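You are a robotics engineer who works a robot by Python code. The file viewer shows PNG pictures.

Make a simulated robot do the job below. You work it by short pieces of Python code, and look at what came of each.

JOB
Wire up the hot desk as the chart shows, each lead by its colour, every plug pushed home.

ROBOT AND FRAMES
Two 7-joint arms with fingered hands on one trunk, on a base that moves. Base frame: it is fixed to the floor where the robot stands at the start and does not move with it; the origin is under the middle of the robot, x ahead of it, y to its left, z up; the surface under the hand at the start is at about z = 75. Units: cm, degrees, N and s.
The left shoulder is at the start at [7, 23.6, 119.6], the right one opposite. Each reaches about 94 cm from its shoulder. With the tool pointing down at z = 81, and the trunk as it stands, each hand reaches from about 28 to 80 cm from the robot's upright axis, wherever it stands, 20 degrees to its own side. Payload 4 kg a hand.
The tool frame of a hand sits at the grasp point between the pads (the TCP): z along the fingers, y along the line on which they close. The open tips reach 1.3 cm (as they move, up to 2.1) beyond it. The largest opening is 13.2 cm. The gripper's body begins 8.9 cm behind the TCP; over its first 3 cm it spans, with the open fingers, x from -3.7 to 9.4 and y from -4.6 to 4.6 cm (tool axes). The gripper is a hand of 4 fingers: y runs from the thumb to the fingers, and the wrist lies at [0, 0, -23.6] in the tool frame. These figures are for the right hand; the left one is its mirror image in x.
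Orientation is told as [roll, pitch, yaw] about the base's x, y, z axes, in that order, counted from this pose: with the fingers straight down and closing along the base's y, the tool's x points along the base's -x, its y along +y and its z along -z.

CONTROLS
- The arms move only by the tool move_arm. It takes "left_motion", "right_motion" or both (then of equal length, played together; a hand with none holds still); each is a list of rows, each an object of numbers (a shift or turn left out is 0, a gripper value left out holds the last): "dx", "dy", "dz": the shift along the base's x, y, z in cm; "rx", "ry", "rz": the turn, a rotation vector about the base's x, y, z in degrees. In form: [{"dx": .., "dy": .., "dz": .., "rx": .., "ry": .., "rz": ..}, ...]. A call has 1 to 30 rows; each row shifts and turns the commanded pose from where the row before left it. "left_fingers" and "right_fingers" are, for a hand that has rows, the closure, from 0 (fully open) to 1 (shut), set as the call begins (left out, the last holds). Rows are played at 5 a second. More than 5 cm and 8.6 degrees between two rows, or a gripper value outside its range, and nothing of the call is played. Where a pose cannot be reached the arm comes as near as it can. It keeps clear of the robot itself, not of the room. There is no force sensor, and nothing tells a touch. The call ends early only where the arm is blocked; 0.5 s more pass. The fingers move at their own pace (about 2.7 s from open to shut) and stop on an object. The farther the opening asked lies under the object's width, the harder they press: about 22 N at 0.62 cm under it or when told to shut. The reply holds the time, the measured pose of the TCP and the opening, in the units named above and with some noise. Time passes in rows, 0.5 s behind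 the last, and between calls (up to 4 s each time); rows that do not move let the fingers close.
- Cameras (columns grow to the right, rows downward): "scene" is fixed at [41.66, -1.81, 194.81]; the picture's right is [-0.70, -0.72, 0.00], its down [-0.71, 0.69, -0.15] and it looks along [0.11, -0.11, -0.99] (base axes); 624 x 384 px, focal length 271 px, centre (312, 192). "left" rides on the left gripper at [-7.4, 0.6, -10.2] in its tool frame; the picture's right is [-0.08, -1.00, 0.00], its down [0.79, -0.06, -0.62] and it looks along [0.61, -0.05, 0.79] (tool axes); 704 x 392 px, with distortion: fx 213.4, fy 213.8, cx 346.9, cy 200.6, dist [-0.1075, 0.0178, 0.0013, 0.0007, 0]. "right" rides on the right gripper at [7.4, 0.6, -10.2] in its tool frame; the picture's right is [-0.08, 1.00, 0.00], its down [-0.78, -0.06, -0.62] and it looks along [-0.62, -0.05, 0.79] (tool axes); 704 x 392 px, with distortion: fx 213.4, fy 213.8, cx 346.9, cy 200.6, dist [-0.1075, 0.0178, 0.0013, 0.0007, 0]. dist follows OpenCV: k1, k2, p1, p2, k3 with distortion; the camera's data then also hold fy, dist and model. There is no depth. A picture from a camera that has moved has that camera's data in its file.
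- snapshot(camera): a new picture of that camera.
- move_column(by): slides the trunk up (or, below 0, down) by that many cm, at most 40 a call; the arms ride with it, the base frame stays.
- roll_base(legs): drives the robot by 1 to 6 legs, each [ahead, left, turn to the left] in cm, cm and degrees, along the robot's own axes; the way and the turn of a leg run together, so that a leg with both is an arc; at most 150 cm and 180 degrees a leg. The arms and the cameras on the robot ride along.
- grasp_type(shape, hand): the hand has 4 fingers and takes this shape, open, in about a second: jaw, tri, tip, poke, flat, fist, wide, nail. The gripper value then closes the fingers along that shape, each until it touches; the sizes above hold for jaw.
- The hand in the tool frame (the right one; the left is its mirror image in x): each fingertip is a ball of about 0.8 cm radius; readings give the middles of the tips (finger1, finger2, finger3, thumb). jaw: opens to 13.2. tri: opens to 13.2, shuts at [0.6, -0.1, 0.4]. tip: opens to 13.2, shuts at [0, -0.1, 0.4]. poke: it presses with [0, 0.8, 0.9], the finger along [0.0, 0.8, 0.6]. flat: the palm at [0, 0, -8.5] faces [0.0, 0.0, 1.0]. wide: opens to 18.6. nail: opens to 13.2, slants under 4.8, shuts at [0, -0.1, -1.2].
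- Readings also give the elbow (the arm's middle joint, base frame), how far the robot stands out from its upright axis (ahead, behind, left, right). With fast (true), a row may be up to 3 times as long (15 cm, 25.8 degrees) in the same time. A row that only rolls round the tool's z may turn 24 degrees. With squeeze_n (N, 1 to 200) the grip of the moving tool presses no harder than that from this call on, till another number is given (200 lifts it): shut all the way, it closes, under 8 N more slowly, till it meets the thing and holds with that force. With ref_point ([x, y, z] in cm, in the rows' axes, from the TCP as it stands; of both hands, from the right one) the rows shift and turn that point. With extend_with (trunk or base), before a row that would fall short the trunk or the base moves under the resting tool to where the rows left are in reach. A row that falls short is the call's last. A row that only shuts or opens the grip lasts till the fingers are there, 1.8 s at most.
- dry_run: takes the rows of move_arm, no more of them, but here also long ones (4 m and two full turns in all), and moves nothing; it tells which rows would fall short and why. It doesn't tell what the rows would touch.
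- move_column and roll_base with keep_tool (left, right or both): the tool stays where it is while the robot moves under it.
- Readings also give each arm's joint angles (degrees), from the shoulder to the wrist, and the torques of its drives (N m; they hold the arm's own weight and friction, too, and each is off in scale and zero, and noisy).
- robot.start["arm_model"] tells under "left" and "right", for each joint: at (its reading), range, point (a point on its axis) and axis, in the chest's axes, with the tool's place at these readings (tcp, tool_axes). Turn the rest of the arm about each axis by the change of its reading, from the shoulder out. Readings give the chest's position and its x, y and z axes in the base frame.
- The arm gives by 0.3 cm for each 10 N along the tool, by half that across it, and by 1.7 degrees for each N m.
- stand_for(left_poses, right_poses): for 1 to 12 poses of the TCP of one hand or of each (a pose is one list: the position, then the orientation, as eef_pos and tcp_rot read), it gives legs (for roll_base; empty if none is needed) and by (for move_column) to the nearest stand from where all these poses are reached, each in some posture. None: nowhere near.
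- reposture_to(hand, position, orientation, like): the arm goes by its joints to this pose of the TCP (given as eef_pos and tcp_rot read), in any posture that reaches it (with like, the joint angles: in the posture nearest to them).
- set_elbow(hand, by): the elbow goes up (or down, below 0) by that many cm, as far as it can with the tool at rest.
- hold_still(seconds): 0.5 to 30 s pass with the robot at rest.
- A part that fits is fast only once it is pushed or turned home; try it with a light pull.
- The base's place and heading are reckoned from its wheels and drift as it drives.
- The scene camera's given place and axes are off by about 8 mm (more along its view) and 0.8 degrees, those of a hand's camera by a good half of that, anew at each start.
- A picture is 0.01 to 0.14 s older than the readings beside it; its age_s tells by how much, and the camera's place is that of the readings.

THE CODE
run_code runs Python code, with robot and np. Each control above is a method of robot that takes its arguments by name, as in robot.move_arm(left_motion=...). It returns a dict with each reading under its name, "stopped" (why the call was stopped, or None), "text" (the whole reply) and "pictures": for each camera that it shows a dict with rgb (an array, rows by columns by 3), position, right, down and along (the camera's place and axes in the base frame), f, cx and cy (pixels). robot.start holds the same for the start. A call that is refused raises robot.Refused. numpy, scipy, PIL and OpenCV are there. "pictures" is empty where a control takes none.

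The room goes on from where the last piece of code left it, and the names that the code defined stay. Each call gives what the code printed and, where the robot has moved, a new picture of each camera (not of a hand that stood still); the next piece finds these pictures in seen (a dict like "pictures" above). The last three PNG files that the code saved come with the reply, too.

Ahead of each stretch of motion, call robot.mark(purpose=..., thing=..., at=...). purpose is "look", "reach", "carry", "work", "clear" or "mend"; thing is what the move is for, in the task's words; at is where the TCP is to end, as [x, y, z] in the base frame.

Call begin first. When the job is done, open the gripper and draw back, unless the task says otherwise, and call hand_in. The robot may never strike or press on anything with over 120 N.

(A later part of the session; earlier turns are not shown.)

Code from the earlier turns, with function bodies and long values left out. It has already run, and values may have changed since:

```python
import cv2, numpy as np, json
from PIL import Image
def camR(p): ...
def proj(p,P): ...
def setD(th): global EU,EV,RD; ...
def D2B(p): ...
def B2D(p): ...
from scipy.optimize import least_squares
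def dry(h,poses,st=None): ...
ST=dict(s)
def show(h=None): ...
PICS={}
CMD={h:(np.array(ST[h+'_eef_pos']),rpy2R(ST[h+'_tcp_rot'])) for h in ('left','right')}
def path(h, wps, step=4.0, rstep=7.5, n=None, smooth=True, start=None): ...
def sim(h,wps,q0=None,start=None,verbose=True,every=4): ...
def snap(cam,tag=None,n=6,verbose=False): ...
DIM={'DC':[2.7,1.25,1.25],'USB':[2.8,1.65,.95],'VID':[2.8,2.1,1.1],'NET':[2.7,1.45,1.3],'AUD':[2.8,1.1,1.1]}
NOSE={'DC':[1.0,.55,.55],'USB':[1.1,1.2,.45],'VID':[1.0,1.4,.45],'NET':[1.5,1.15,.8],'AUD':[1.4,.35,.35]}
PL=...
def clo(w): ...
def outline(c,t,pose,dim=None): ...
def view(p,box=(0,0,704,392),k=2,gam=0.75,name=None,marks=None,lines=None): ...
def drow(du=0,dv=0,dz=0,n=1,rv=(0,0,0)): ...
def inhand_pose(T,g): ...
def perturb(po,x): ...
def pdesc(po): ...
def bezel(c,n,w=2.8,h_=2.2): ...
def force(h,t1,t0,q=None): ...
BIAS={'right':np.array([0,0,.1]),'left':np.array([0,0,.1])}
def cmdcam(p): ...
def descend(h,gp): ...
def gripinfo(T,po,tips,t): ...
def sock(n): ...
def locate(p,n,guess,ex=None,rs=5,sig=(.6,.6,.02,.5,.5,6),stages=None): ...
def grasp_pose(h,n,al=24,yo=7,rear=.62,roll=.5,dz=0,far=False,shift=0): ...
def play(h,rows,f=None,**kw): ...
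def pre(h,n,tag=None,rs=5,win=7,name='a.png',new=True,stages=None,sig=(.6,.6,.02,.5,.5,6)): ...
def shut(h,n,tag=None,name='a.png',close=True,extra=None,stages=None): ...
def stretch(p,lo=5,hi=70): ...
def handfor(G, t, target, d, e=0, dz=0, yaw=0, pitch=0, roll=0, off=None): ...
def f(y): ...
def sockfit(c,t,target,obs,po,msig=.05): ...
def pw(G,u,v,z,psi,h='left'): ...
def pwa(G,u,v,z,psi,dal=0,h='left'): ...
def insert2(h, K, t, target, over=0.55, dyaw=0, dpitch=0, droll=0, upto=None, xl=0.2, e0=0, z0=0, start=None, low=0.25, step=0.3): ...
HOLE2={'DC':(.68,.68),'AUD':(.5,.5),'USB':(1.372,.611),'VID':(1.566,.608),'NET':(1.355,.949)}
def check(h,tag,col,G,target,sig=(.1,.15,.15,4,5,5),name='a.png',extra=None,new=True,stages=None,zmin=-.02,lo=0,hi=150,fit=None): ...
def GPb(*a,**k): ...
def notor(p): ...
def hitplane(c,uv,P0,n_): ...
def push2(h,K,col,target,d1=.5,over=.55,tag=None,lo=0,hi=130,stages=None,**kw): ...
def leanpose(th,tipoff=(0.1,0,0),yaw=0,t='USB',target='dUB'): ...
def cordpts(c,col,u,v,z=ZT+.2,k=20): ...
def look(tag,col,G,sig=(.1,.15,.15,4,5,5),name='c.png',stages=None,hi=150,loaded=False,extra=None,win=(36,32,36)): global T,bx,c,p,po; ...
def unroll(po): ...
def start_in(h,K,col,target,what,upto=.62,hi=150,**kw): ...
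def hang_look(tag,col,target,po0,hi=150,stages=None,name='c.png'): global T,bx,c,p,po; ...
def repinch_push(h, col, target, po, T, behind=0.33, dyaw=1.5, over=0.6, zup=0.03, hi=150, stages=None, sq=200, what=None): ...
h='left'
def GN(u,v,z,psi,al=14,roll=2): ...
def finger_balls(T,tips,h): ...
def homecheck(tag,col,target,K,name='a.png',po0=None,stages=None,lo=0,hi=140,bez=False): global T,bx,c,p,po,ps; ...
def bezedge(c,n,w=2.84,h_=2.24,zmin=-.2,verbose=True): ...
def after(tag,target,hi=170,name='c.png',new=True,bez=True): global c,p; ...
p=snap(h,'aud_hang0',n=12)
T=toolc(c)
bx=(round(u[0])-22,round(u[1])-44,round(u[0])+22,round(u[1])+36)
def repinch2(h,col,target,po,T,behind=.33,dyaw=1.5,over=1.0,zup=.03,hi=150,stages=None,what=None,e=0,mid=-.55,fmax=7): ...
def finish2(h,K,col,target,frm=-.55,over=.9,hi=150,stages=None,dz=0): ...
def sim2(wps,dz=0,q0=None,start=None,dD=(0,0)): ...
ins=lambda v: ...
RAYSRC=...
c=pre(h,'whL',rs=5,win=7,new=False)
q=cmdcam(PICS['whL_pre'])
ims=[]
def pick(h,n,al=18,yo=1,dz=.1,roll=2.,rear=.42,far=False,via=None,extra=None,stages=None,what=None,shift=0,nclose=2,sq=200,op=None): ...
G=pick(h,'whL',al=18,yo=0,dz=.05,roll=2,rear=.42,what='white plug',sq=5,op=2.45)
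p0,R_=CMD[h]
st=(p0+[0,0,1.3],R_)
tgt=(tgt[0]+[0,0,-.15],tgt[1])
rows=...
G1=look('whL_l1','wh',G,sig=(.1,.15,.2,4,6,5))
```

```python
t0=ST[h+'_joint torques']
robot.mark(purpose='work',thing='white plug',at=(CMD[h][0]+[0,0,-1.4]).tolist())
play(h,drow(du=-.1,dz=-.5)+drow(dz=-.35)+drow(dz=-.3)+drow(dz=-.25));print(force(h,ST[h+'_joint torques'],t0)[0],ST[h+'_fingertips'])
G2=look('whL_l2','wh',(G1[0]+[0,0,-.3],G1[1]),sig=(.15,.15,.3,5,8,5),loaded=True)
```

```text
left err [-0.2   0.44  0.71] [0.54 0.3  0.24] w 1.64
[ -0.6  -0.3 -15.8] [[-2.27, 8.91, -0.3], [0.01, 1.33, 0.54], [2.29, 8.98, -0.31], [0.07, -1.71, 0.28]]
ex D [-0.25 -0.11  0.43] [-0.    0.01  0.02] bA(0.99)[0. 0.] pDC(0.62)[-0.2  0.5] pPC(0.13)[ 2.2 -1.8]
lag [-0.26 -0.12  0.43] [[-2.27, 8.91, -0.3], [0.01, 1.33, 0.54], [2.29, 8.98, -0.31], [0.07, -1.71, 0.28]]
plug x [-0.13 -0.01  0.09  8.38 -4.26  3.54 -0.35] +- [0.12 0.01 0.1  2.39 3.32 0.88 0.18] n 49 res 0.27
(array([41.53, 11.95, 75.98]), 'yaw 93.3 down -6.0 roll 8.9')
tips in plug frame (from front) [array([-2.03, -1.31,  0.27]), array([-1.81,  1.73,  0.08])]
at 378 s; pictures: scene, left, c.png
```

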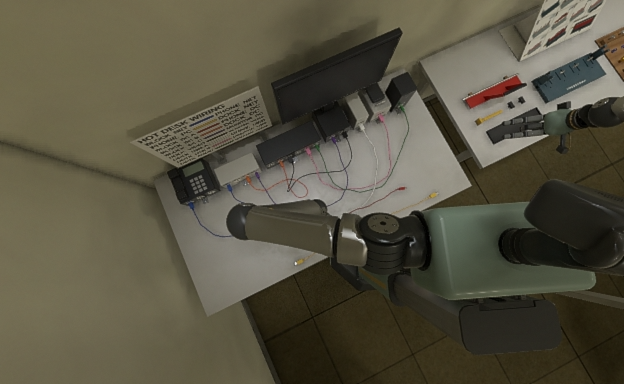

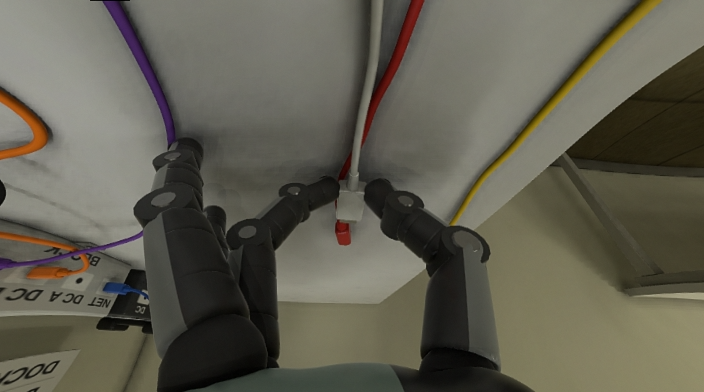

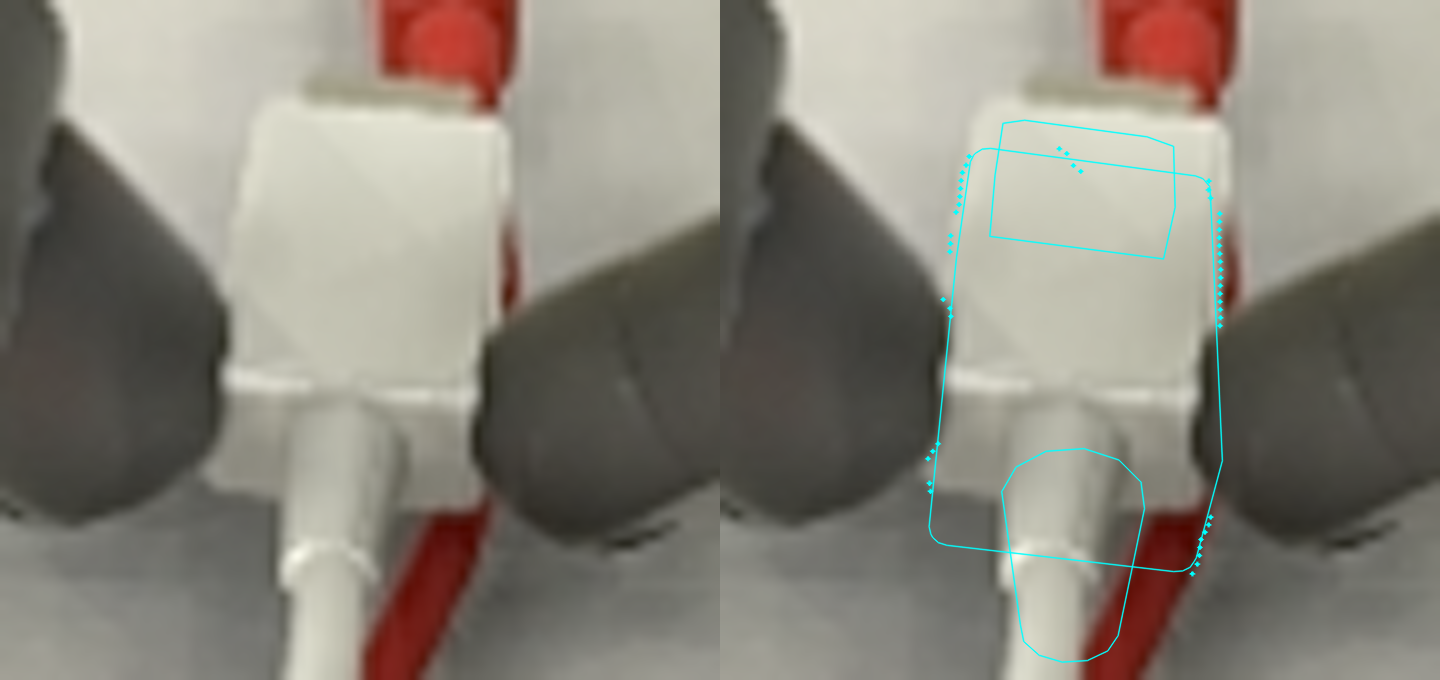

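```python
def unzoom(xy,bx,k): 
    xy=np.array(xy,float);return np.c_[bx[2]-.5-(xy[:,0]+.5)/k,bx[3]-.5-(xy[:,1]+.5)/k]
def fit_pts(c,po0,Xl,uv,sig=(.2,.2,.3,6,10,6),sd=.5):
    Xl=np.array(Xl,float);sig=np.array(sig,float)
    f=lambda y:np.r_[y/sig,((proj(c,perturb(po0,y)[0]+Xl@perturb(po0,y)[1].T)-uv)/sd).ravel()]
    r=least_squares(f,np.zeros(6),x_scale=sig);print('pts res',(r.fun[6:]*sd).round(1));return perturb(po0,r.x)
L_,W_,H_=DIM['USB'];e_=.04
CORN=np.array([[L_/2-e_,W_/2-e_,H_/2-e_],[L_/2-e_,-W_/2+e_,H_/2-e_],[-L_/2+e_,W_/2-e_,H_/2-e_],[-L_/2+e_,-W_/2+e_,H_/2-e_],[-L_/2+e_,W_/2-e_,-H_/2+e_],[-L_/2+e_,-W_/2+e_,-H_/2+e_]])
uv=unzoom([(258,98),(508,122),(222,375),(478,396),(207,487),(470,512)],bx,10)
po=fit_pts(c,inhand_pose(T,G1),CORN,uv);print(pdesc(po));gripinfo(T,po,[p['tips'][1],p['tips'][3]],'USB')
G2=(T[1].T@(po[0]-T[0]),T[1].T@po[1]);ps=stretch(p,0,150)
Image.fromarray(np.hstack([view(ps,bx,10,gam=.7),view(ps,bx,10,gam=.7,lines=outline(c,'USB',po),marks=proj(c,po[0]+CORN@po[1].T))])).save('a.png')
print(B2D(G2[1]@[1,0,0]))
for yaw,roll in((-3.5,0),):
    pp=handfor(G2,'USB','dUA',-1.0,yaw=yaw,roll=roll);print(B2D(pp[0]),[B2D(pp[0]+BIAS[h]+pp[1]@np.array(x)).round(1) for x in ([2.3,7.9,.4],[-2.3,7.9,.4])],(RD.T@pp[1]).round(2))
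```

```text
pts res [-0.9 -0.1  1.   0.1  0.7  0.3 -0.4 -0.2 -0.7 -0.1  0.3 -0. ]
(array([41.54, 12.14, 76.26]), 'yaw 89.7 down -8.9 roll 4.3')
tips in plug frame (from front) [array([-2.17, -1.37, -0.06]), array([-2.12,  1.68,  0.01])]
[0.94035483 0.30045019 0.15956964]
[71.74444494 -0.92122808 79.31494104] [array([73.5, -8.4, 80.1]), array([69. , -8.1, 79.4])] [[ 0.99 -0.07  0.15]
 [-0.06 -1.   -0.07]
 [ 0.16  0.06 -0.99]]
at 378 s; pictures: a.png
```

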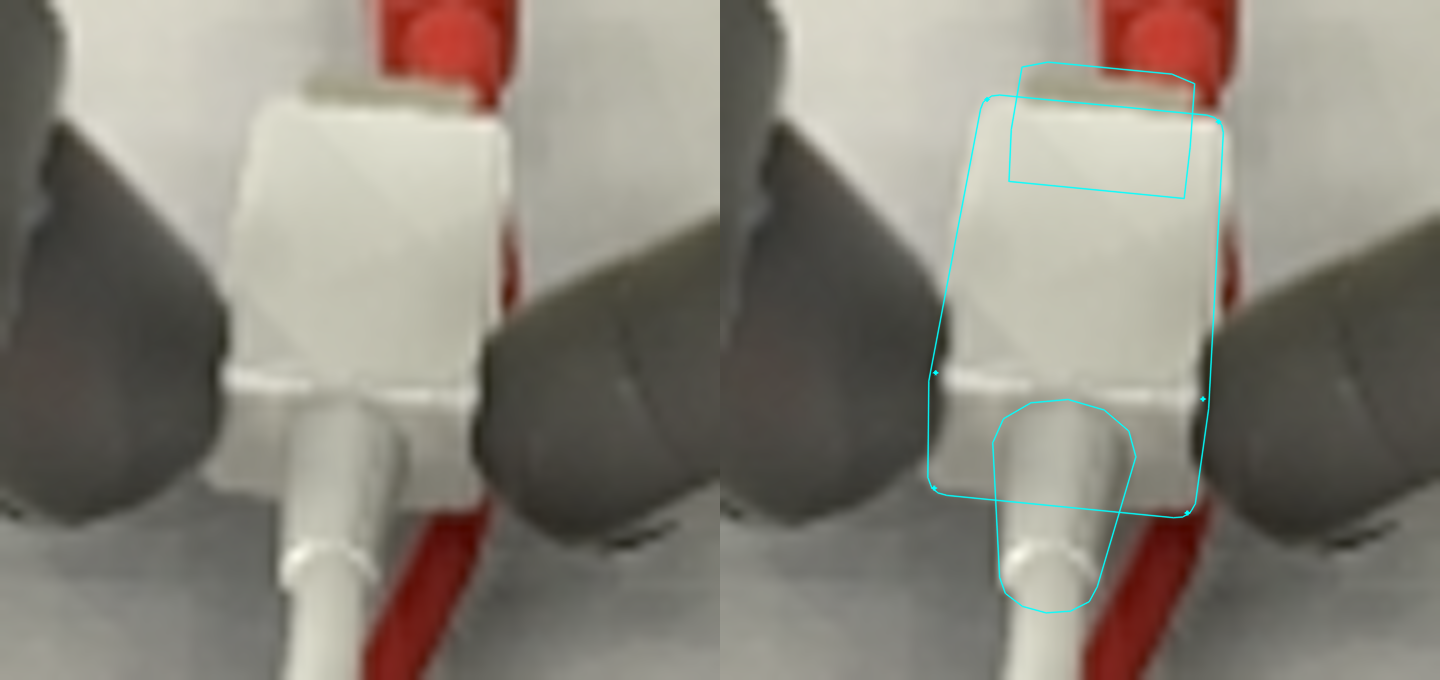

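```python
for k_,v_ in PICS.items():
    if isinstance(v_,dict) and v_.get('cam')=='left' and 'tips' in v_ and v_['tips'][0][1]>7:
        t_=v_['tips'];print(k_,v_['w'],t_[0][1:],t_[2][1:],t_[1][1:],t_[3][1:])
```

```text
s1_left 13.21 [7.35 0.48] [7.35 0.5 ] [7.38 0.5 ] [-7.61  0.4 ]
s2_left 13.21 [7.35 0.48] [7.35 0.5 ] [7.38 0.5 ] [-7.61  0.4 ]
Traceback (most recent call last):
  File "code278", line 3, in <module>
    t_=v_['tips'];print(k_,v_['w'],t_[0][1:],t_[2][1:],t_[1][1:],t_[3][1:])
                           ~~^^^^^
KeyError: 'w'
at 378 s; pictures: none, as the robot has not moved
```

```python
for k_,v_ in PICS.items():
    if isinstance(v_,dict) and v_.get('cam')=='left' and 'tips' in v_ and 'w' in v_ and v_['tips'][0][1]>7:
        t_=v_['tips'];print(k_,v_['w'],t_[0][1:],t_[2][1:],round(t_[1][1]-t_[3][1],2))
```

```text
s1_left 13.21 [7.35 0.48] [7.35 0.5 ] 14.99
s2_left 13.21 [7.35 0.48] [7.35 0.5 ] 14.99
obs_left 13.21 [7.35 0.48] [7.35 0.5 ] 14.99
obs_left2 13.21 [7.35 0.48] [7.35 0.5 ] 14.99
obs_left3 13.21 [7.35 0.48] [7.35 0.5 ] 14.99
obs_left4 13.21 [7.35 0.48] [7.35 0.5 ] 14.99
obs_left5 13.21 [7.35 0.48] [7.35 0.5 ] 14.99
obs_left6 13.21 [7.35 0.48] [7.35 0.5 ] 14.99
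obs_left7 13.21 [7.35 0.48] [7.35 0.5 ] 14.99
obs_left8 13.21 [7.35 0.48] [7.35 0.5 ] 14.99
obs_left9 13.21 [7.35 0.48] [7.35 0.5 ] 14.99
obs_left10 13.21 [7.35 0.48] [7.35 0.5 ] 14.99
L_a 2.93 [10.26 -1.14] [10.3  -1.28] 4.68
L_b 2.94 [10.26 -1.14] [10.3  -1.28] 4.68
pinkR_pre 2.94 [10.26 -1.14] [10.3  -1.28] 4.73
pinkR_shut 1.4 [ 9.92 -0.92] [ 9.94 -0.97] 2.84
pinkR_ins 1.33 [7.85 0.38] [8.26 0.21] 2.76
pinkR_home 1.1 [7.85 0.38] [8.26 0.21] 1.71
pinkR_re 2.82 [ 9.99 -1.07] [10.24 -1.11] 4.57
pinkR_re2 1.37 [ 9.81 -0.79] [ 9.95 -1.04] 3.02
pinkR_home2 1.34 [7.77 0.34] [7.69 0.28] 2.9
pinkR_home3 1.35 [7.77 0.34] [7.69 0.28] 2.76
pinkR_home4 1.37 [7.77 0.34] [7.69 0.28] 2.76
blackR_pre 3.26 [10.21 -1.12] [10.17 -1.2 ] 4.89
blackR_shut 1.87 [ 8.75 -0.1 ] [ 8.84 -0.24] 3.26
blackR_ins 1.82 [7.76 0.34] [7.69 0.38] 3.47
blackR_home 1.66 [7.76 0.34] [7.69 0.38] 2.54
blackR_home2 1.66 [7.76 0.34] [7.69 0.38] 2.54
blackR_back 1.56 [7.57 0.39] [7.6  0.35] 2.68
blackR_re 1.42 [7.69 0.33] [7.72 0.42] 2.6
blackR_half 1.5 [7.72 0.31] [7.72 0.42] 2.53
blackR_half2 1.49 [7.72 0.31] [7.72 0.42] 2.53
blackR_half2b 1.49 [7.72 0.31] [7.72 0.42] 2.53
blackR_half3 1.49 [7.72 0.31] [7.72 0.42] 2.53
blackR_half4 1.51 [7.72 0.31] [7.72 0.42] 2.53
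blackR_half5 1.56 [7.72 0.31] [7.72 0.42] 2.57
blackR_re2 3.44 [10.15 -1.16] [10.11 -0.99] 5.12
blackR_home3 0.12 [ 9.45 -0.58] [ 9.46 -0.5 ] 1.69
blackR_home4 0.13 [ 9.29 -0.48] [ 9.3  -0.37] 1.75
blackR_home5 0.16 [ 9.29 -0.48] [ 9.3  -0.37] 1.63
purR_pre 1.58 [10.12 -1.2 ] [ 9.61 -0.58] 3.26
purR_low 2.2 [10.14 -1.09] [10.36 -1.18] 4.01
purR_shut 0.67 [ 8.9  -0.18] [ 8.77 -0.11] 2.38
purR_ins 0.55 [7.84 0.34] [7.7  0.38] 2.36
purR_home 0.57 [7.84 0.34] [7.7  0.38] 1.92
purR_re 2.25 [ 9.81 -0.84] [ 9.89 -0.9 ] 4.01
purR_home2 0.97 [8.03 0.33] [8.72 0.05] 2.3
blueR_pre 2.71 [10.17 -1.21] [10.25 -1.18] 4.42
blueR_shut 1.31 [ 8.83 -0.1 ] [ 8.74 -0.08] 2.55
blueR_ins 1.12 [7.77 0.38] [7.7  0.42] 2.81
blueR_ins2 1.1 [7.78 0.37] [7.7  0.42] 2.81
pNET_home 1.17 [7.78 0.37] [7.71 0.31] 2.68
pNET_home2 1.18 [7.78 0.37] [7.71 0.31] 2.68
blueL_pre 2.62 [10.3  -1.15] [10.29 -1.29] 4.42
ring0 2.62 [10.3  -1.15] [10.29 -1.29] 4.42
ring1 0.02 [8.38 0.24] [7.79 0.46] 1.16
blueL_pre2 2.36 [10.18 -1.28] [10.15 -1.07] 4.11
blueL_low 2.34 [10.18 -1.28] [10.15 -1.07] 4.06
blueL_park 0.78 [8.41 0.24] [8.7  0.02] 2.45
blueL_park2 3.02 [ 9.87 -0.89] [10.23 -1.18] 4.76
blackL_pre 2.83 [10.25 -1.18] [10.17 -1.14] 4.45
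l_ctx 2.83 [10.25 -1.18] [10.17 -1.14] 4.45
blackL_down 2.84 [10.25 -1.18] [10.17 -1.14] 4.45
blackL_shut 1.76 [ 9.95 -1.02] [ 9.79 -0.74] 3.44
black_rake 1.7 [7.69 0.45] [ 8.79 -0.14] 3.29
dVID_1 1.7 [7.69 0.45] [ 8.79 -0.14] 3.29
dVID_2 1.7 [7.69 0.45] [ 8.79 -0.14] 3.29
dVID_home 1.72 [7.69 0.45] [ 8.79 -0.14] 3.12
dVID_home2 1.72 [7.69 0.45] [ 8.79 -0.14] 3.12
pinkL_pre 2.79 [10.07 -1.13] [10.01 -0.96] 4.28
pinkL_shut 1.27 [ 8.76 -0.14] [8.58 0.13] 2.71
dUB_1 1.07 [7.82 0.36] [7.7  0.32] 2.86
dUB_2 1.07 [7.82 0.36] [7.7  0.32] 2.86
dUB_home 1.35 [7.97 0.32] [8.7  0.02] 2.84
pink_hang 2.58 [ 9.78 -0.72] [ 9.88 -0.93] 4.43
pink_hang2 2.65 [ 9.56 -0.65] [ 9.44 -0.6 ] 4.43
pink_regrip 1.22 [10.   -0.93] [ 9.94 -0.95] 3.03
dUB_3 1.35 [8.08 0.2 ] [8.7  0.02] 2.84
purL_pre 2.29 [10.04 -1.18] [10.14 -1.22] 4.04
pur_nudged 0.33 [10.04 -1.18] [10.14 -1.22] 1.92
purL_shut 0.72 [ 9.09 -0.28] [ 8.85 -0.27] 2.41
pur_over 0.63 [ 9.01 -0.3 ] [ 9.02 -0.3 ] 2.57
pur_pressed 0.69 [ 9.01 -0.3 ] [ 9.02 -0.3 ] 2.58
pur_lift 0.68 [7.96 0.32] [7.78 0.32] 2.46
bC_1 0.61 [7.63 0.37] [7.81 0.45] 2.54
bC_in 0.61 [7.63 0.37] [7.81 0.45] 2.26
bC_in2 0.65 [7.63 0.37] [7.81 0.45] 2.17
bC_hang 2.08 [ 9.91 -0.92] [10.19 -1.25] 3.7
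bC_home 0.94 [7.78 0.43] [7.81 0.46] 2.27
bC_home2 0.95 [7.78 0.43] [7.81 0.46] 2.27
blueL_pre3 2.31 [10.1 -1. ] [10.2  -1.17] 4.21
blueL_shut 1.18 [ 9.32 -0.54] [ 9.57 -0.73] 2.63
bNET_1 1.11 [7.75 0.42] [7.74 0.41] 2.62
bNET_2 1.11 [7.75 0.42] [7.74 0.41] 2.62
bNET_home 1.2 [7.75 0.42] [7.74 0.41] 2.56
bNET_home2 1.21 [7.75 0.42] [7.74 0.41] 2.38
greenL_pre 2.29 [10.24 -1.22] [10.28 -1.3 ] 3.98
greenL_shut 0.75 [ 8.95 -0.24] [ 8.88 -0.23] 2.52
green_lift 0.89 [7.78 0.42] [8.46 0.15] 2.38
dAUD_1 0.0 [7.73 0.42] [7.78 0.35] 1.1
greenR_pre 2.17 [10.04 -0.99] [ 9.99 -0.83] 4.01
greenR_low 2.17 [10.35 -1.18] [10.22 -1.15] 4.01
greenR_shut 0.56 [10.21 -1.23] [ 8.98 -0.24] 2.46
greenR_lift 0.56 [ 8.79 -0.09] [7.85 0.45] 2.46
greenR_mid 0.56 [ 8.68 -0.07] [7.85 0.45] 2.46
spk_1 0.56 [ 8.68 -0.07] [7.85 0.45] 2.46
spk_2 0.56 [ 8.68 -0.07] [7.85 0.45] 2.46
spk_in 0.56 [ 8.68 -0.07] [7.85 0.45] 2.46
spk_home 0.46 [8.42 0.26] [7.89 0.35] 2.28
spk_home2 0.46 [8.42 0.26] [7.89 0.35] 2.28
spk_after 2.76 [ 9.88 -0.86] [ 9.77 -0.78] 4.54
whR_pre 2.43 [10.11 -1.16] [10.18 -1.25] 4.37
whR_shut 1.37 [ 9.71 -0.68] [ 9.67 -0.66] 2.86
whR_over 1.32 [ 9.01 -0.27] [ 9.08 -0.28] 3.02
whR_over2 1.32 [ 9.01 -0.27] [ 9.08 -0.28] 3.02
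whR_pressed 1.43 [ 9.01 -0.27] [ 9.08 -0.28] 2.96
whR_lift 1.16 [7.75 0.29] [7.95 0.3 ] 2.8
drv_1 1.16 [7.75 0.29] [7.67 0.4 ] 2.8
drv_2 1.16 [7.75 0.29] [7.67 0.4 ] 2.8
drv_home 1.18 [7.75 0.29] [7.76 0.35] 2.68
drv_after 2.52 [10.13 -1.17] [10.28 -1.19] 4.28
greenL_pre2 2.02 [10.29 -1.26] [10.1  -1.09] 4.02
aud_c1 0.57 [ 9.02 -0.3 ] [ 8.96 -0.3 ] 2.48
aud_c2 0.57 [ 9.02 -0.3 ] [ 8.96 -0.3 ] 2.48
dAUD_in 0.47 [ 8.64 -0.09] [ 8.74 -0.11] 1.54
aud_hang0 0.47 [ 8.64 -0.09] [ 8.74 -0.11] 1.54
aud_hang1 2.05 [ 9.83 -0.75] [10.26 -1.23] 3.76
dAUD_rp 0.41 [ 8.99 -0.14] [ 9.16 -0.19] 2.04
dAUD_mid 0.41 [7.86 0.41] [8.13 0.29] 1.77
dAUD_home 0.43 [7.86 0.41] [7.88 0.3 ] 1.77
aud_after 2.09 [10.03 -1.14] [ 9.59 -0.68] 3.83
whL_pre 3.04 [10.03 -1.14] [ 9.8  -0.82] 4.77
whL_shut 1.57 [ 8.7  -0.06] [ 8.83 -0.14] 3.16
whL_l1 1.43 [ 9.14 -0.33] [ 8.98 -0.31] 3.13
whL_l2 1.64 [ 8.91 -0.3 ] [ 8.98 -0.31] 3.04
at 378 s; pictures: none, as the robot has not moved
```

```python
G=G2;n='whL'
pp=handfor(G,'USB','dUA',-1.1,yaw=-3.5)
st=(CMD[h][0]+[0,0,2.2],CMD[h][1])
w=[pwa(G,48,8,80.5,62,-9),pwa(G,57,1,83,22,-6),pwa(G,64,-.4,82.5,0,-2),(pp[0]+D2B((-2.6,0,.9)),pp[1]),pp]
print(dry(h,[st]+w,ST)['text'][:60]);sim(h,[st]+w)
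rows=drow(dz=.45)+drow(dz=.65)+drow(dz=1.1)+path(h,w,step=2.8,start=st);print(len(rows))
robot.mark(purpose='carry',thing='white plug to DOCK USB A',at=pp[0].tolist())
play(h,rows[:-3],clo(.8),squeeze_n=200);rest=rows[-3:];show(h);print(ST[h+'_fingertips'])
G3=look('whL_l3','wh',G,sig=(.08,.1,.1,3,4,4))
```

```text
every row is in reach
left fingertips at the last pose, as n
0 [  44.   73. -114.  128.  -54.  -57.  156.] 0.0 [ 52.  24. 124.]
4 [  50.   73. -116.  133.  -50.  -64.  126.] 0.0 [ 53.  24. 125.]
8 [  58.   77. -115.  133.  -40.  -56.   85.] 0.0 [ 52.  25. 128.]
12 [  66.   76. -111.  119.  -41.  -31.   51.] 0.0 [ 54.  24. 129.]
14 [  68.   69. -110.  102.  -41.  -20.   44.] 0.0 [ 57.  21. 128.]
19
left err [-0.05  0.39  0.17] [ 0.12 -0.45  0.13] w 1.36
left D [64.06 -0.54 82.21] rpy [3.5, 11.3, 161.6] w 1.36 q [68.0, 78.0, -113.5, 120.8, -40.2, -32.4, 50.8] el [ 53.  25. 130.]
[[-2.27, 7.7, 0.38], [0.01, 1.33, 0.54], [2.34, 7.78, 0.4], [0.07, -1.71, 0.28]]
ex D [ 0.04 -0.1  -0.19] [-0.04  0.02 -0.1 ] dNET(0.29)[2.7 3.3] dUA(0.98)[ 0. -0.] bA(0.99)[0.1 0. ] pDC(0.98)[-0.1  0. ]
lag [ 0.04 -0.13 -0.19] [[-2.27, 7.7, 0.38], [0.01, 1.33, 0.54], [2.34, 7.78, 0.4], [0.07, -1.71, 0.28]]
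plug x [-0.   -0.02 -0.01  2.98  1.74  3.95 -0.06] +- [0.06 0.01 0.06 1.28 1.21 0.68 0.15] n 103 res 0.26
(array([65.15, -0.53, 81.84]), 'yaw 3.8 down -0.4 roll 2.9')
tips in plug frame (from front) [array([-2.25, -1.29, -0.01]), array([-2.  ,  1.75, -0.09])]
at 382 s; pictures: scene, left, c.png
```

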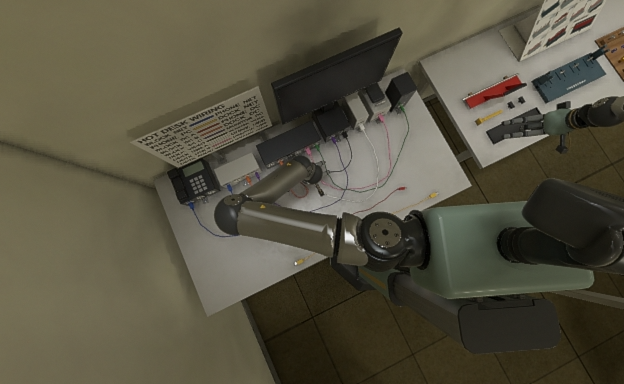

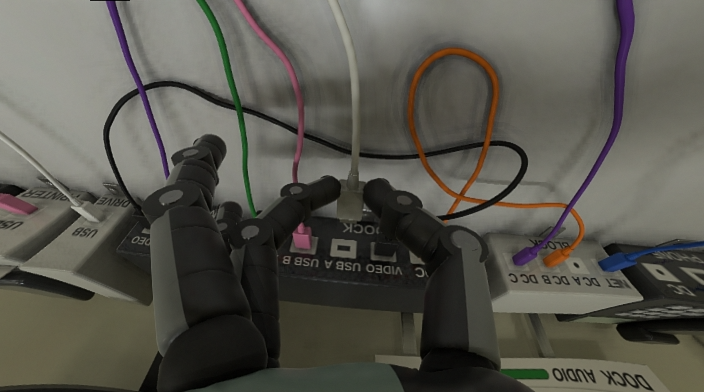

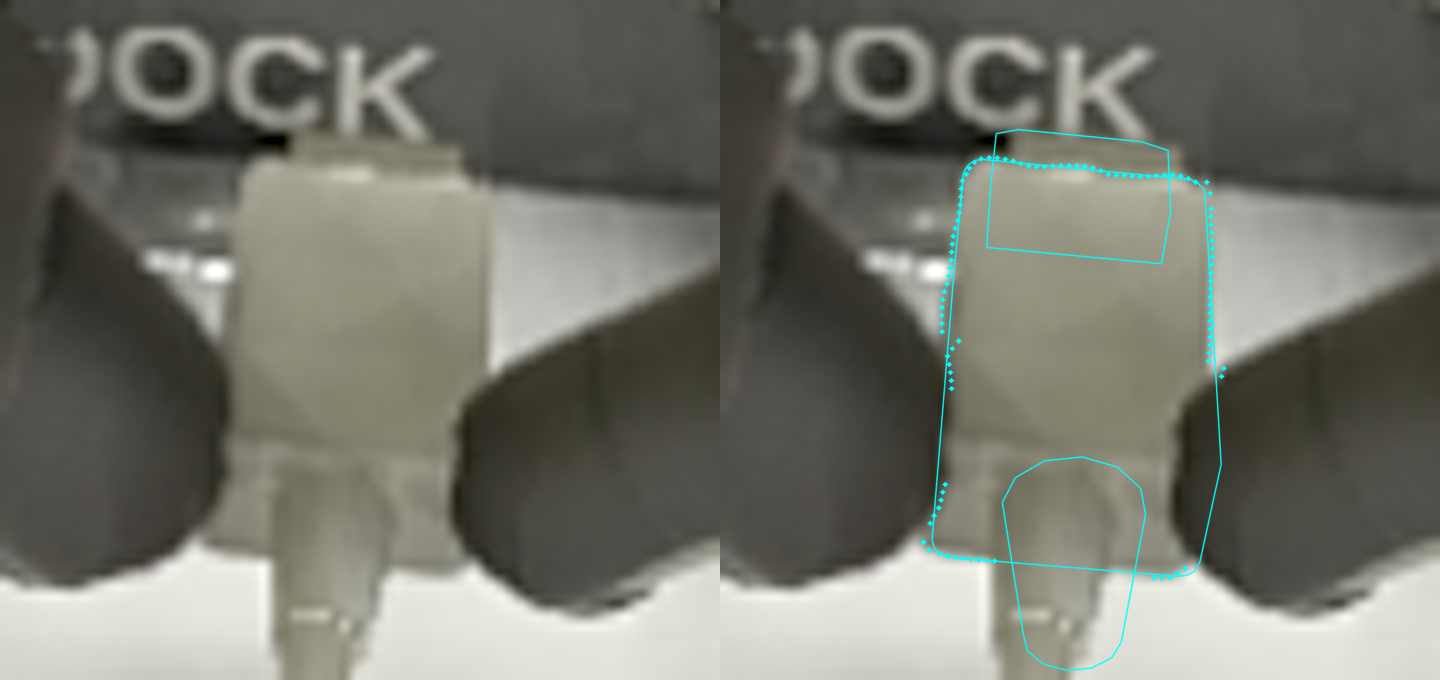

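```python
NP=np.array([[L_/2+.85,.57,.19],[L_/2+.85,-.57,.19]])
uv=unzoom([(247,163),(488,189),(202,543),(465,570),(293,134),(461,151)],bx,10)
Xl=np.vstack([CORN[[0,1,4,5]],NP])
po2=fit_pts(c,po,Xl,uv,sig=(.1,.1,.1,4,4,4));print(pdesc(po2));gripinfo(T,po2,[p['tips'][1],p['tips'][3]],'USB')
ps=stretch(p,0,150)
Image.fromarray(np.hstack([view(ps,bx,10,gam=.7),view(ps,bx,10,gam=.7,lines=outline(c,'USB',po2),marks=proj(c,po2[0]+Xl@po2[1].T))])).save('a.png')
G4=(T[1].T@(po2[0]-T[0]),T[1].T@po2[1]);print(HOLE2)
def idleclear(G,t,target,nb,**kw):
    P_,R_=handfor(G,t,target,NOSE[t][0],off=np.zeros(3),**kw);out=[]
    for i in(2,0):
        x=B2D(P_+R_@np.array(ST[h+'_fingertips'][i]));s_=sock(nb);out.append((x.round(2),round(float(np.hypot(x[1]-s_[1],x[2]-s_[2])),2)))
    return out
for kw in(dict(yaw=-3.5),dict(yaw=-3.5,roll=-2.5),dict(yaw=-3,roll=-2.5,pitch=-2)):
    print(kw,idleclear(G4,'USB','dUA','dAUD',**kw))
```

```text
pts res [-0.8 -0.3  0.2 -0.  -0.3 -0.1  0.4  0.1 -0.   0.1  0.5  0.2]
(array([65.09, -0.51, 81.9 ]), 'yaw 0.6 down 1.7 roll 0.9')
tips in plug frame (from front) [array([-2.12, -1.36, -0.14]), array([-2.04,  1.69, -0.1 ])]
{'DC': (0.68, 0.68), 'AUD': (0.5, 0.5), 'USB': (1.372, 0.611), 'VID': (1.566, 0.608), 'NET': (1.355, 0.949)}
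{'yaw': -3.5} [(array([75.47, -8.3 , 80.31]), 1.49), (array([70.99, -7.88, 79.28]), 1.51)]
{'yaw': -3.5, 'roll': -2.5} [(array([75.47, -8.25, 80.64]), 1.77), (array([70.99, -7.87, 79.62]), 1.55)]
{'yaw': -3, 'roll': -2.5, 'pitch': -2} [(array([75.49, -8.26, 80.61]), 1.74), (array([71.05, -7.93, 79.42]), 1.47)]
at 382 s; pictures: a.png
```

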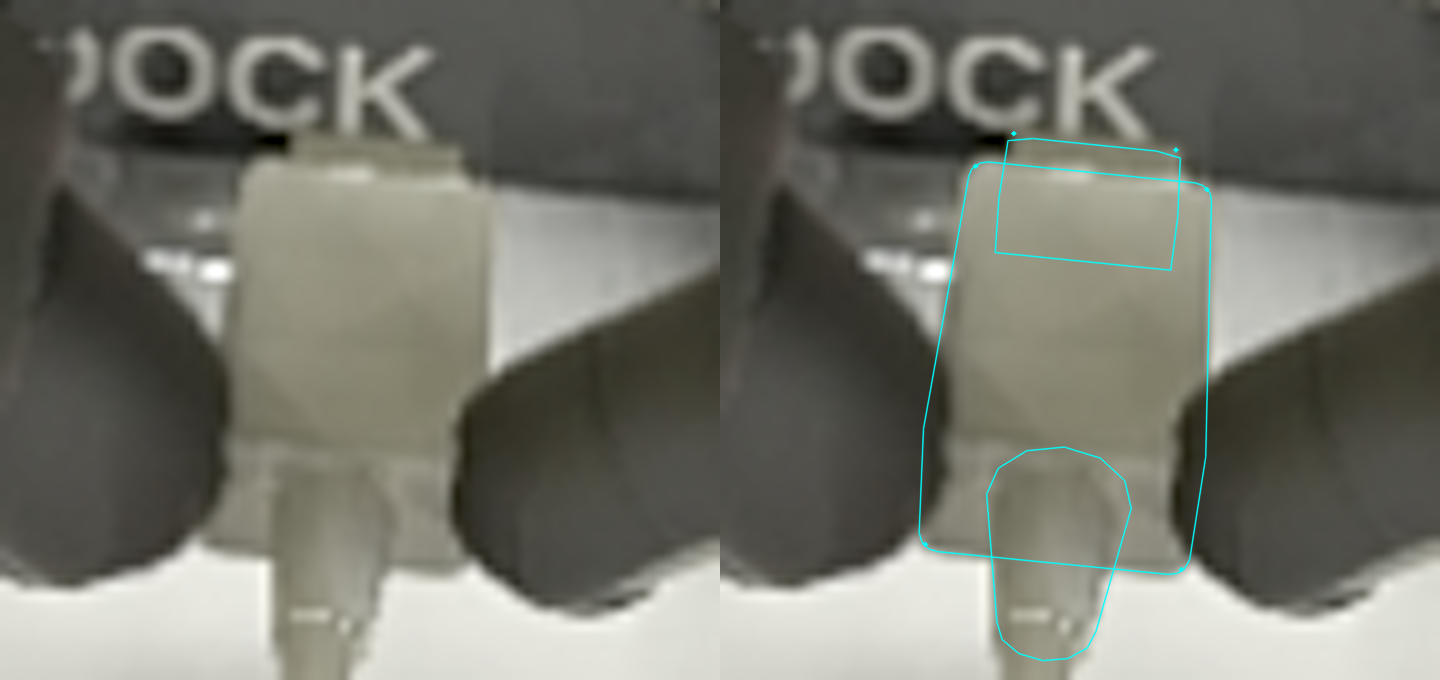

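```python
G=G4
pp=handfor(G,'USB','dUA',-.9,yaw=-4.5,roll=-2)
play(h,path(h,[(pp[0]+D2B((-2.8,0,.9)),pp[1]),pp],step=2.2));show(h)
K=check(h,'dUA_1','wh',G,'dUA',sig=(.05,.05,.05,1.5,1.5,1.5),zmin=.05)
```

```text
left err [-0.11  0.44  0.23] [ 0.11 -0.43  0.32] w 1.36
left D [71.77 -0.39 79.44] rpy [6.4, 13.4, 157.2] w 1.36 q [66.3, 73.4, -111.5, 105.8, -32.9, -21.5, 38.3] el [ 55.  23. 128.]
ex D [-0.13 -0.21 -0.18] [-0.01  0.02 -0.06] dNET(0.98)[-0.  0.] dUA(0.96)[-0.  -0.1]
dUA hole offset [ 0.    -0.005] res 0.004 
lag [-0.13 -0.22 -0.18]
plug x [-0.01 -0.05 -0.01  0.8  -1.16  2.45 -0.05] +- [0.04 0.01 0.03 1.01 0.93 0.57 0.14] n 103 res 0.35
(array([72.69, -0.66, 79.1 ]), 'yaw -2.2 down -1.4 roll -1.1') front-sock [-2.04 -0.12 -0.15] tip-sock [-1.04 -0.16 -0.13]
idle tip [73.33 -8.44 80.39] clear when home -0.07
tips in plug frame (from front) [array([-2.17, -1.27, -0.09]), array([-1.96,  1.77, -0.1 ])]
at 383 s; pictures: scene, left, a.png
```

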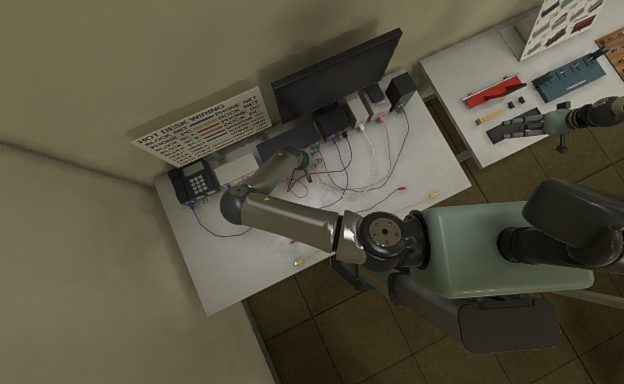

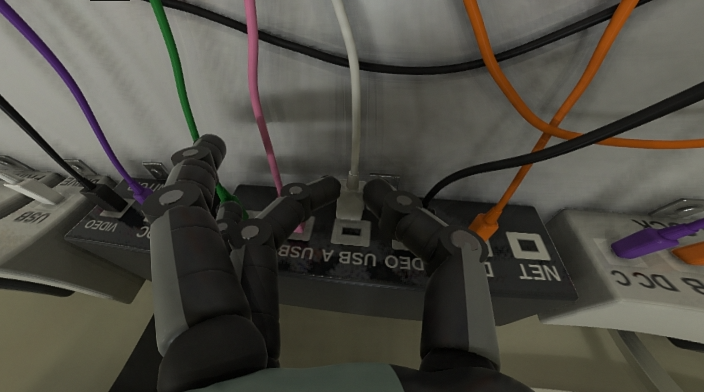

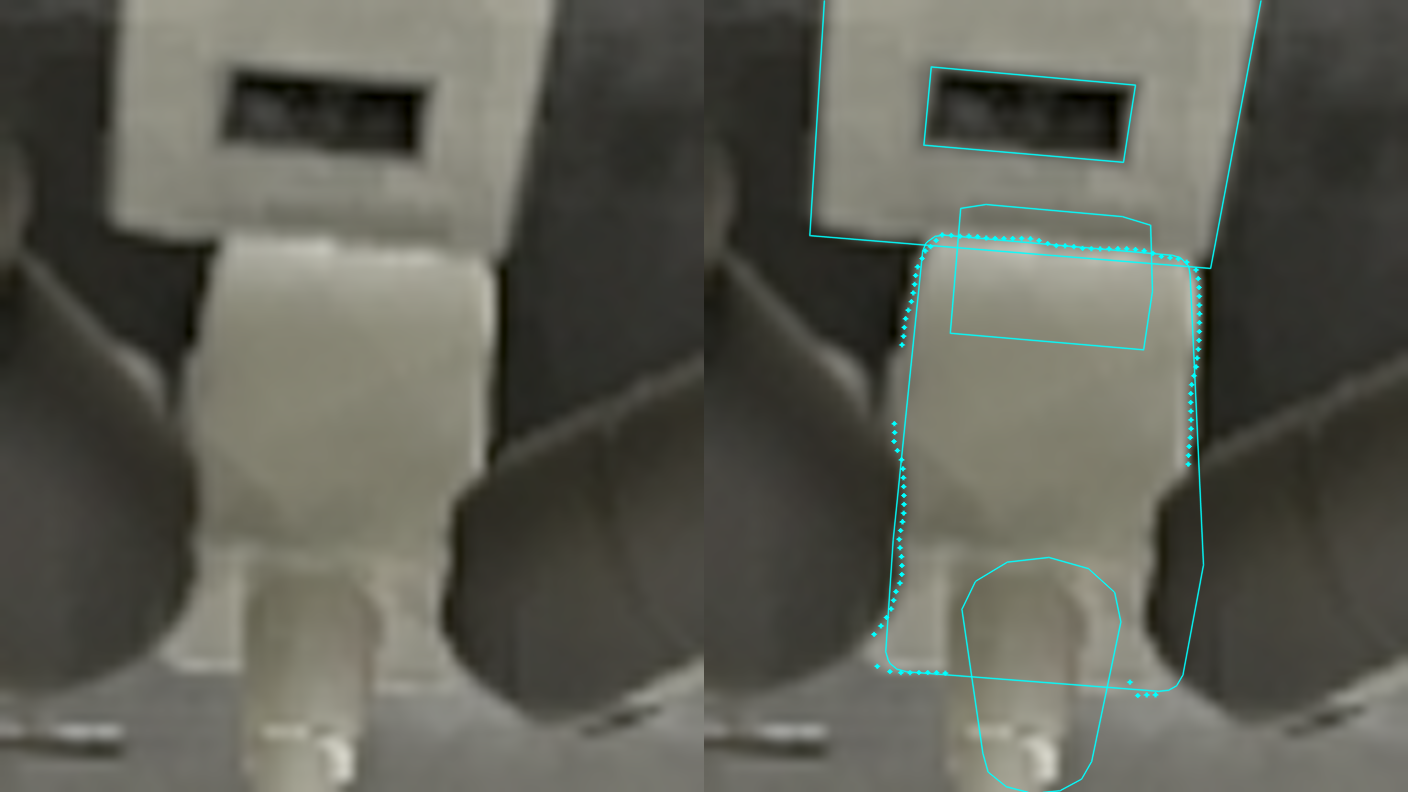

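```python
def fit_pts(c,po0,Xl,uv,sig=(.2,.2,.3,6,10,6),sd=.5):
    Xl=np.array(Xl,float);sig=np.array(sig,float)
    f=lambda y:np.r_[y/sig,((proj(c,perturb(po0,y)[0]+Xl@perturb(po0,y)[1].T)-uv)/sd).ravel()]
    r=least_squares(f,np.zeros(6),x_scale=sig);print('pts res',(r.fun[6:].reshape(-1,2)*sd).round(1).tolist());return perturb(po0,r.x)
def refit(K,po,target,t='USB',Xl=None,name='a.png',hi=150):
    c,T,p,bx=K['c'],K['T'],K['p'],K['bx'];S_=sock(target);fr=B2D(po[0]+po[1][:,0]*DIM[t][0]/2);tp_=B2D(po[0]+po[1][:,0]*(DIM[t][0]/2+NOSE[t][0]))
    print(pdesc(po),'front-sock',(fr-S_).round(2),'tip-sock',(tp_-S_).round(2));gripinfo(T,po,[p['tips'][1],p['tips'][3]],t)
    K.update(po=po,G=(T[1].T@(po[0]-T[0]),T[1].T@po[1]));ps=stretch(p,0,hi)
    Image.fromarray(np.hstack([view(ps,bx,11,gam=.9),view(ps,bx,11,gam=.9,lines=outline(c,t,po)+[bezel(c,target,*HOLE2[t])],marks=None if Xl is None else proj(c,po[0]+Xl@po[1].T))])).save(name)
c=K['c']
uv=unzoom([(224,241),(490,263),(166,660),(440,690),(263,205),(451,220),(303,790)],K['bx'],11)
Xl=np.vstack([CORN[[0,1,4,5]],NP,[[-L_/2-1.0,0,0]]]);sd=np.array([[.4,.4],[.4,.4],[.5,.5],[3,.5],[.7,.7],[.7,.7],[.6,3]])
po2=fit_pts(c,inhand_pose(K['T'],G4),Xl,uv,sig=(.08,.08,.08,3,3,3),sd=sd);refit(K,po2,'dUA',Xl=Xl)
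```

```text
pts res [[-0.3, 0.1], [0.7, -0.2], [-0.3, -0.1], [-1.1, 0.1], [-0.7, 0.3], [0.1, 0.0], [0.2, 3.1]]
(array([72.64, -0.61, 79.12]), 'yaw -5.0 down -1.2 roll -2.1') front-sock [-2.08 -0.14 -0.14] tip-sock [-1.09 -0.22 -0.12]
tips in plug frame (from front) [array([-2.06, -1.35, -0.14]), array([-2.  ,  1.7 , -0.09])]
at 383 s; pictures: a.png
```

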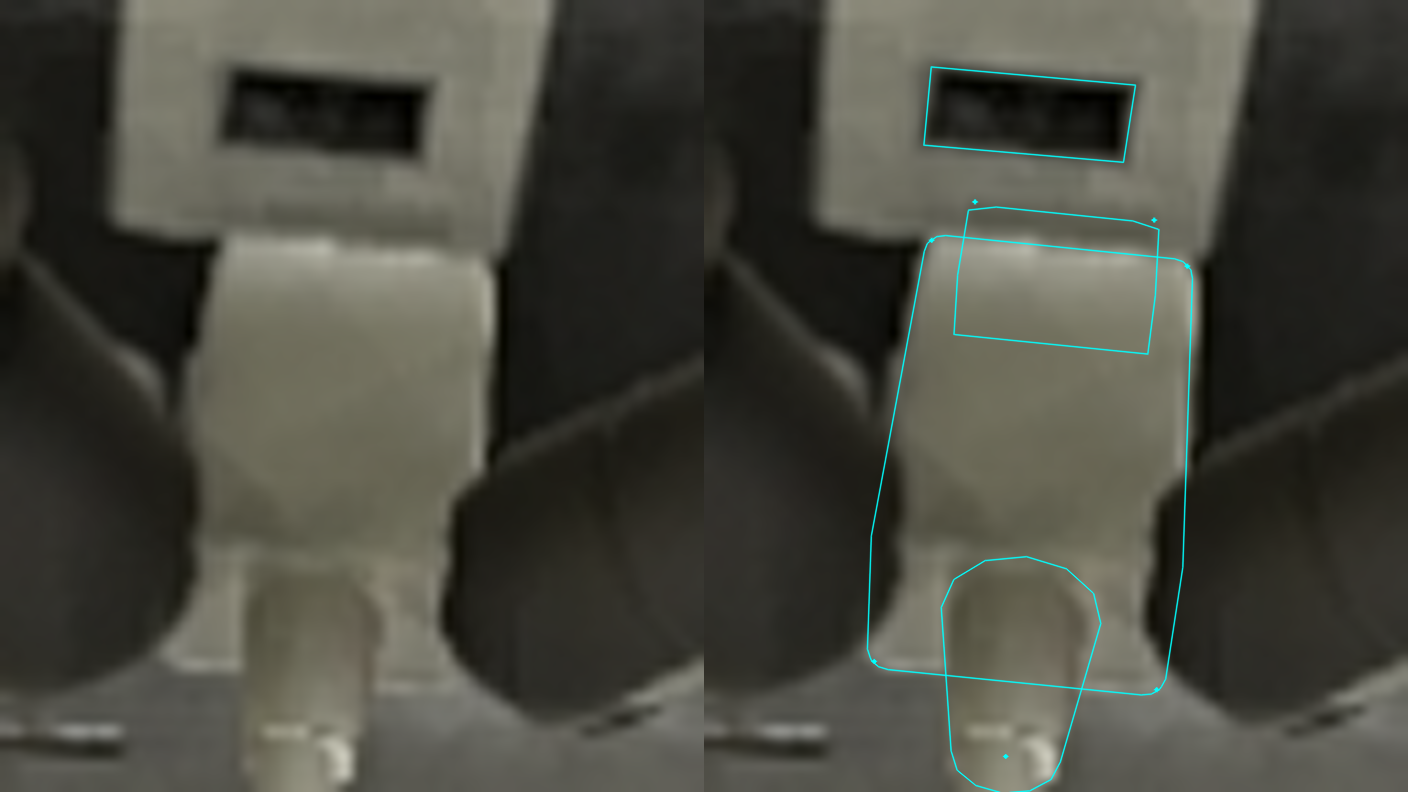

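```python
G=K['G']
rows,e=insert2(h,K,'USB','dUA',upto=-.3,dyaw=.8,dpitch=.5)
play(h,rows)
K=check(h,'dUA_2','wh',G,'dUA',zmin=.12,fit=lambda c,po:po)
refit(K,K['po'],'dUA',name='b.png',hi=130)
```

```text
left err [-0.03  0.44  0.37] [ 0.35 -0.44  0.26] w 1.41
ex D [-0.14 -0.2  -0.12] [-0.03  0.03 -0.01] dNET(0.98)[-0. -0.] dUA(0.75)[ 0.7 -1.9]
dUA hole offset [-0.022  0.002] res 0.005 
lag [-0.14 -0.18 -0.12]
(array([73.42, -0.38, 79.32]), 'yaw -4.0 down -0.7 roll -1.8') front-sock [-1.31  0.12  0.05] tip-sock [-0.31  0.05  0.06]
idle tip [74.19 -8.09 80.65] clear when home -0.2
tips in plug frame (from front) [array([-2.06, -1.35, -0.14]), array([-2.  ,  1.7 , -0.09])]
(array([73.42, -0.38, 79.32]), 'yaw -4.0 down -0.7 roll -1.8') front-sock [-1.31  0.12  0.05] tip-sock [-0.31  0.05  0.06]
tips in plug frame (from front) [array([-2.06, -1.35, -0.14]), array([-2.  ,  1.7 , -0.09])]
at 384 s; pictures: scene, left, a.png, b.png
```

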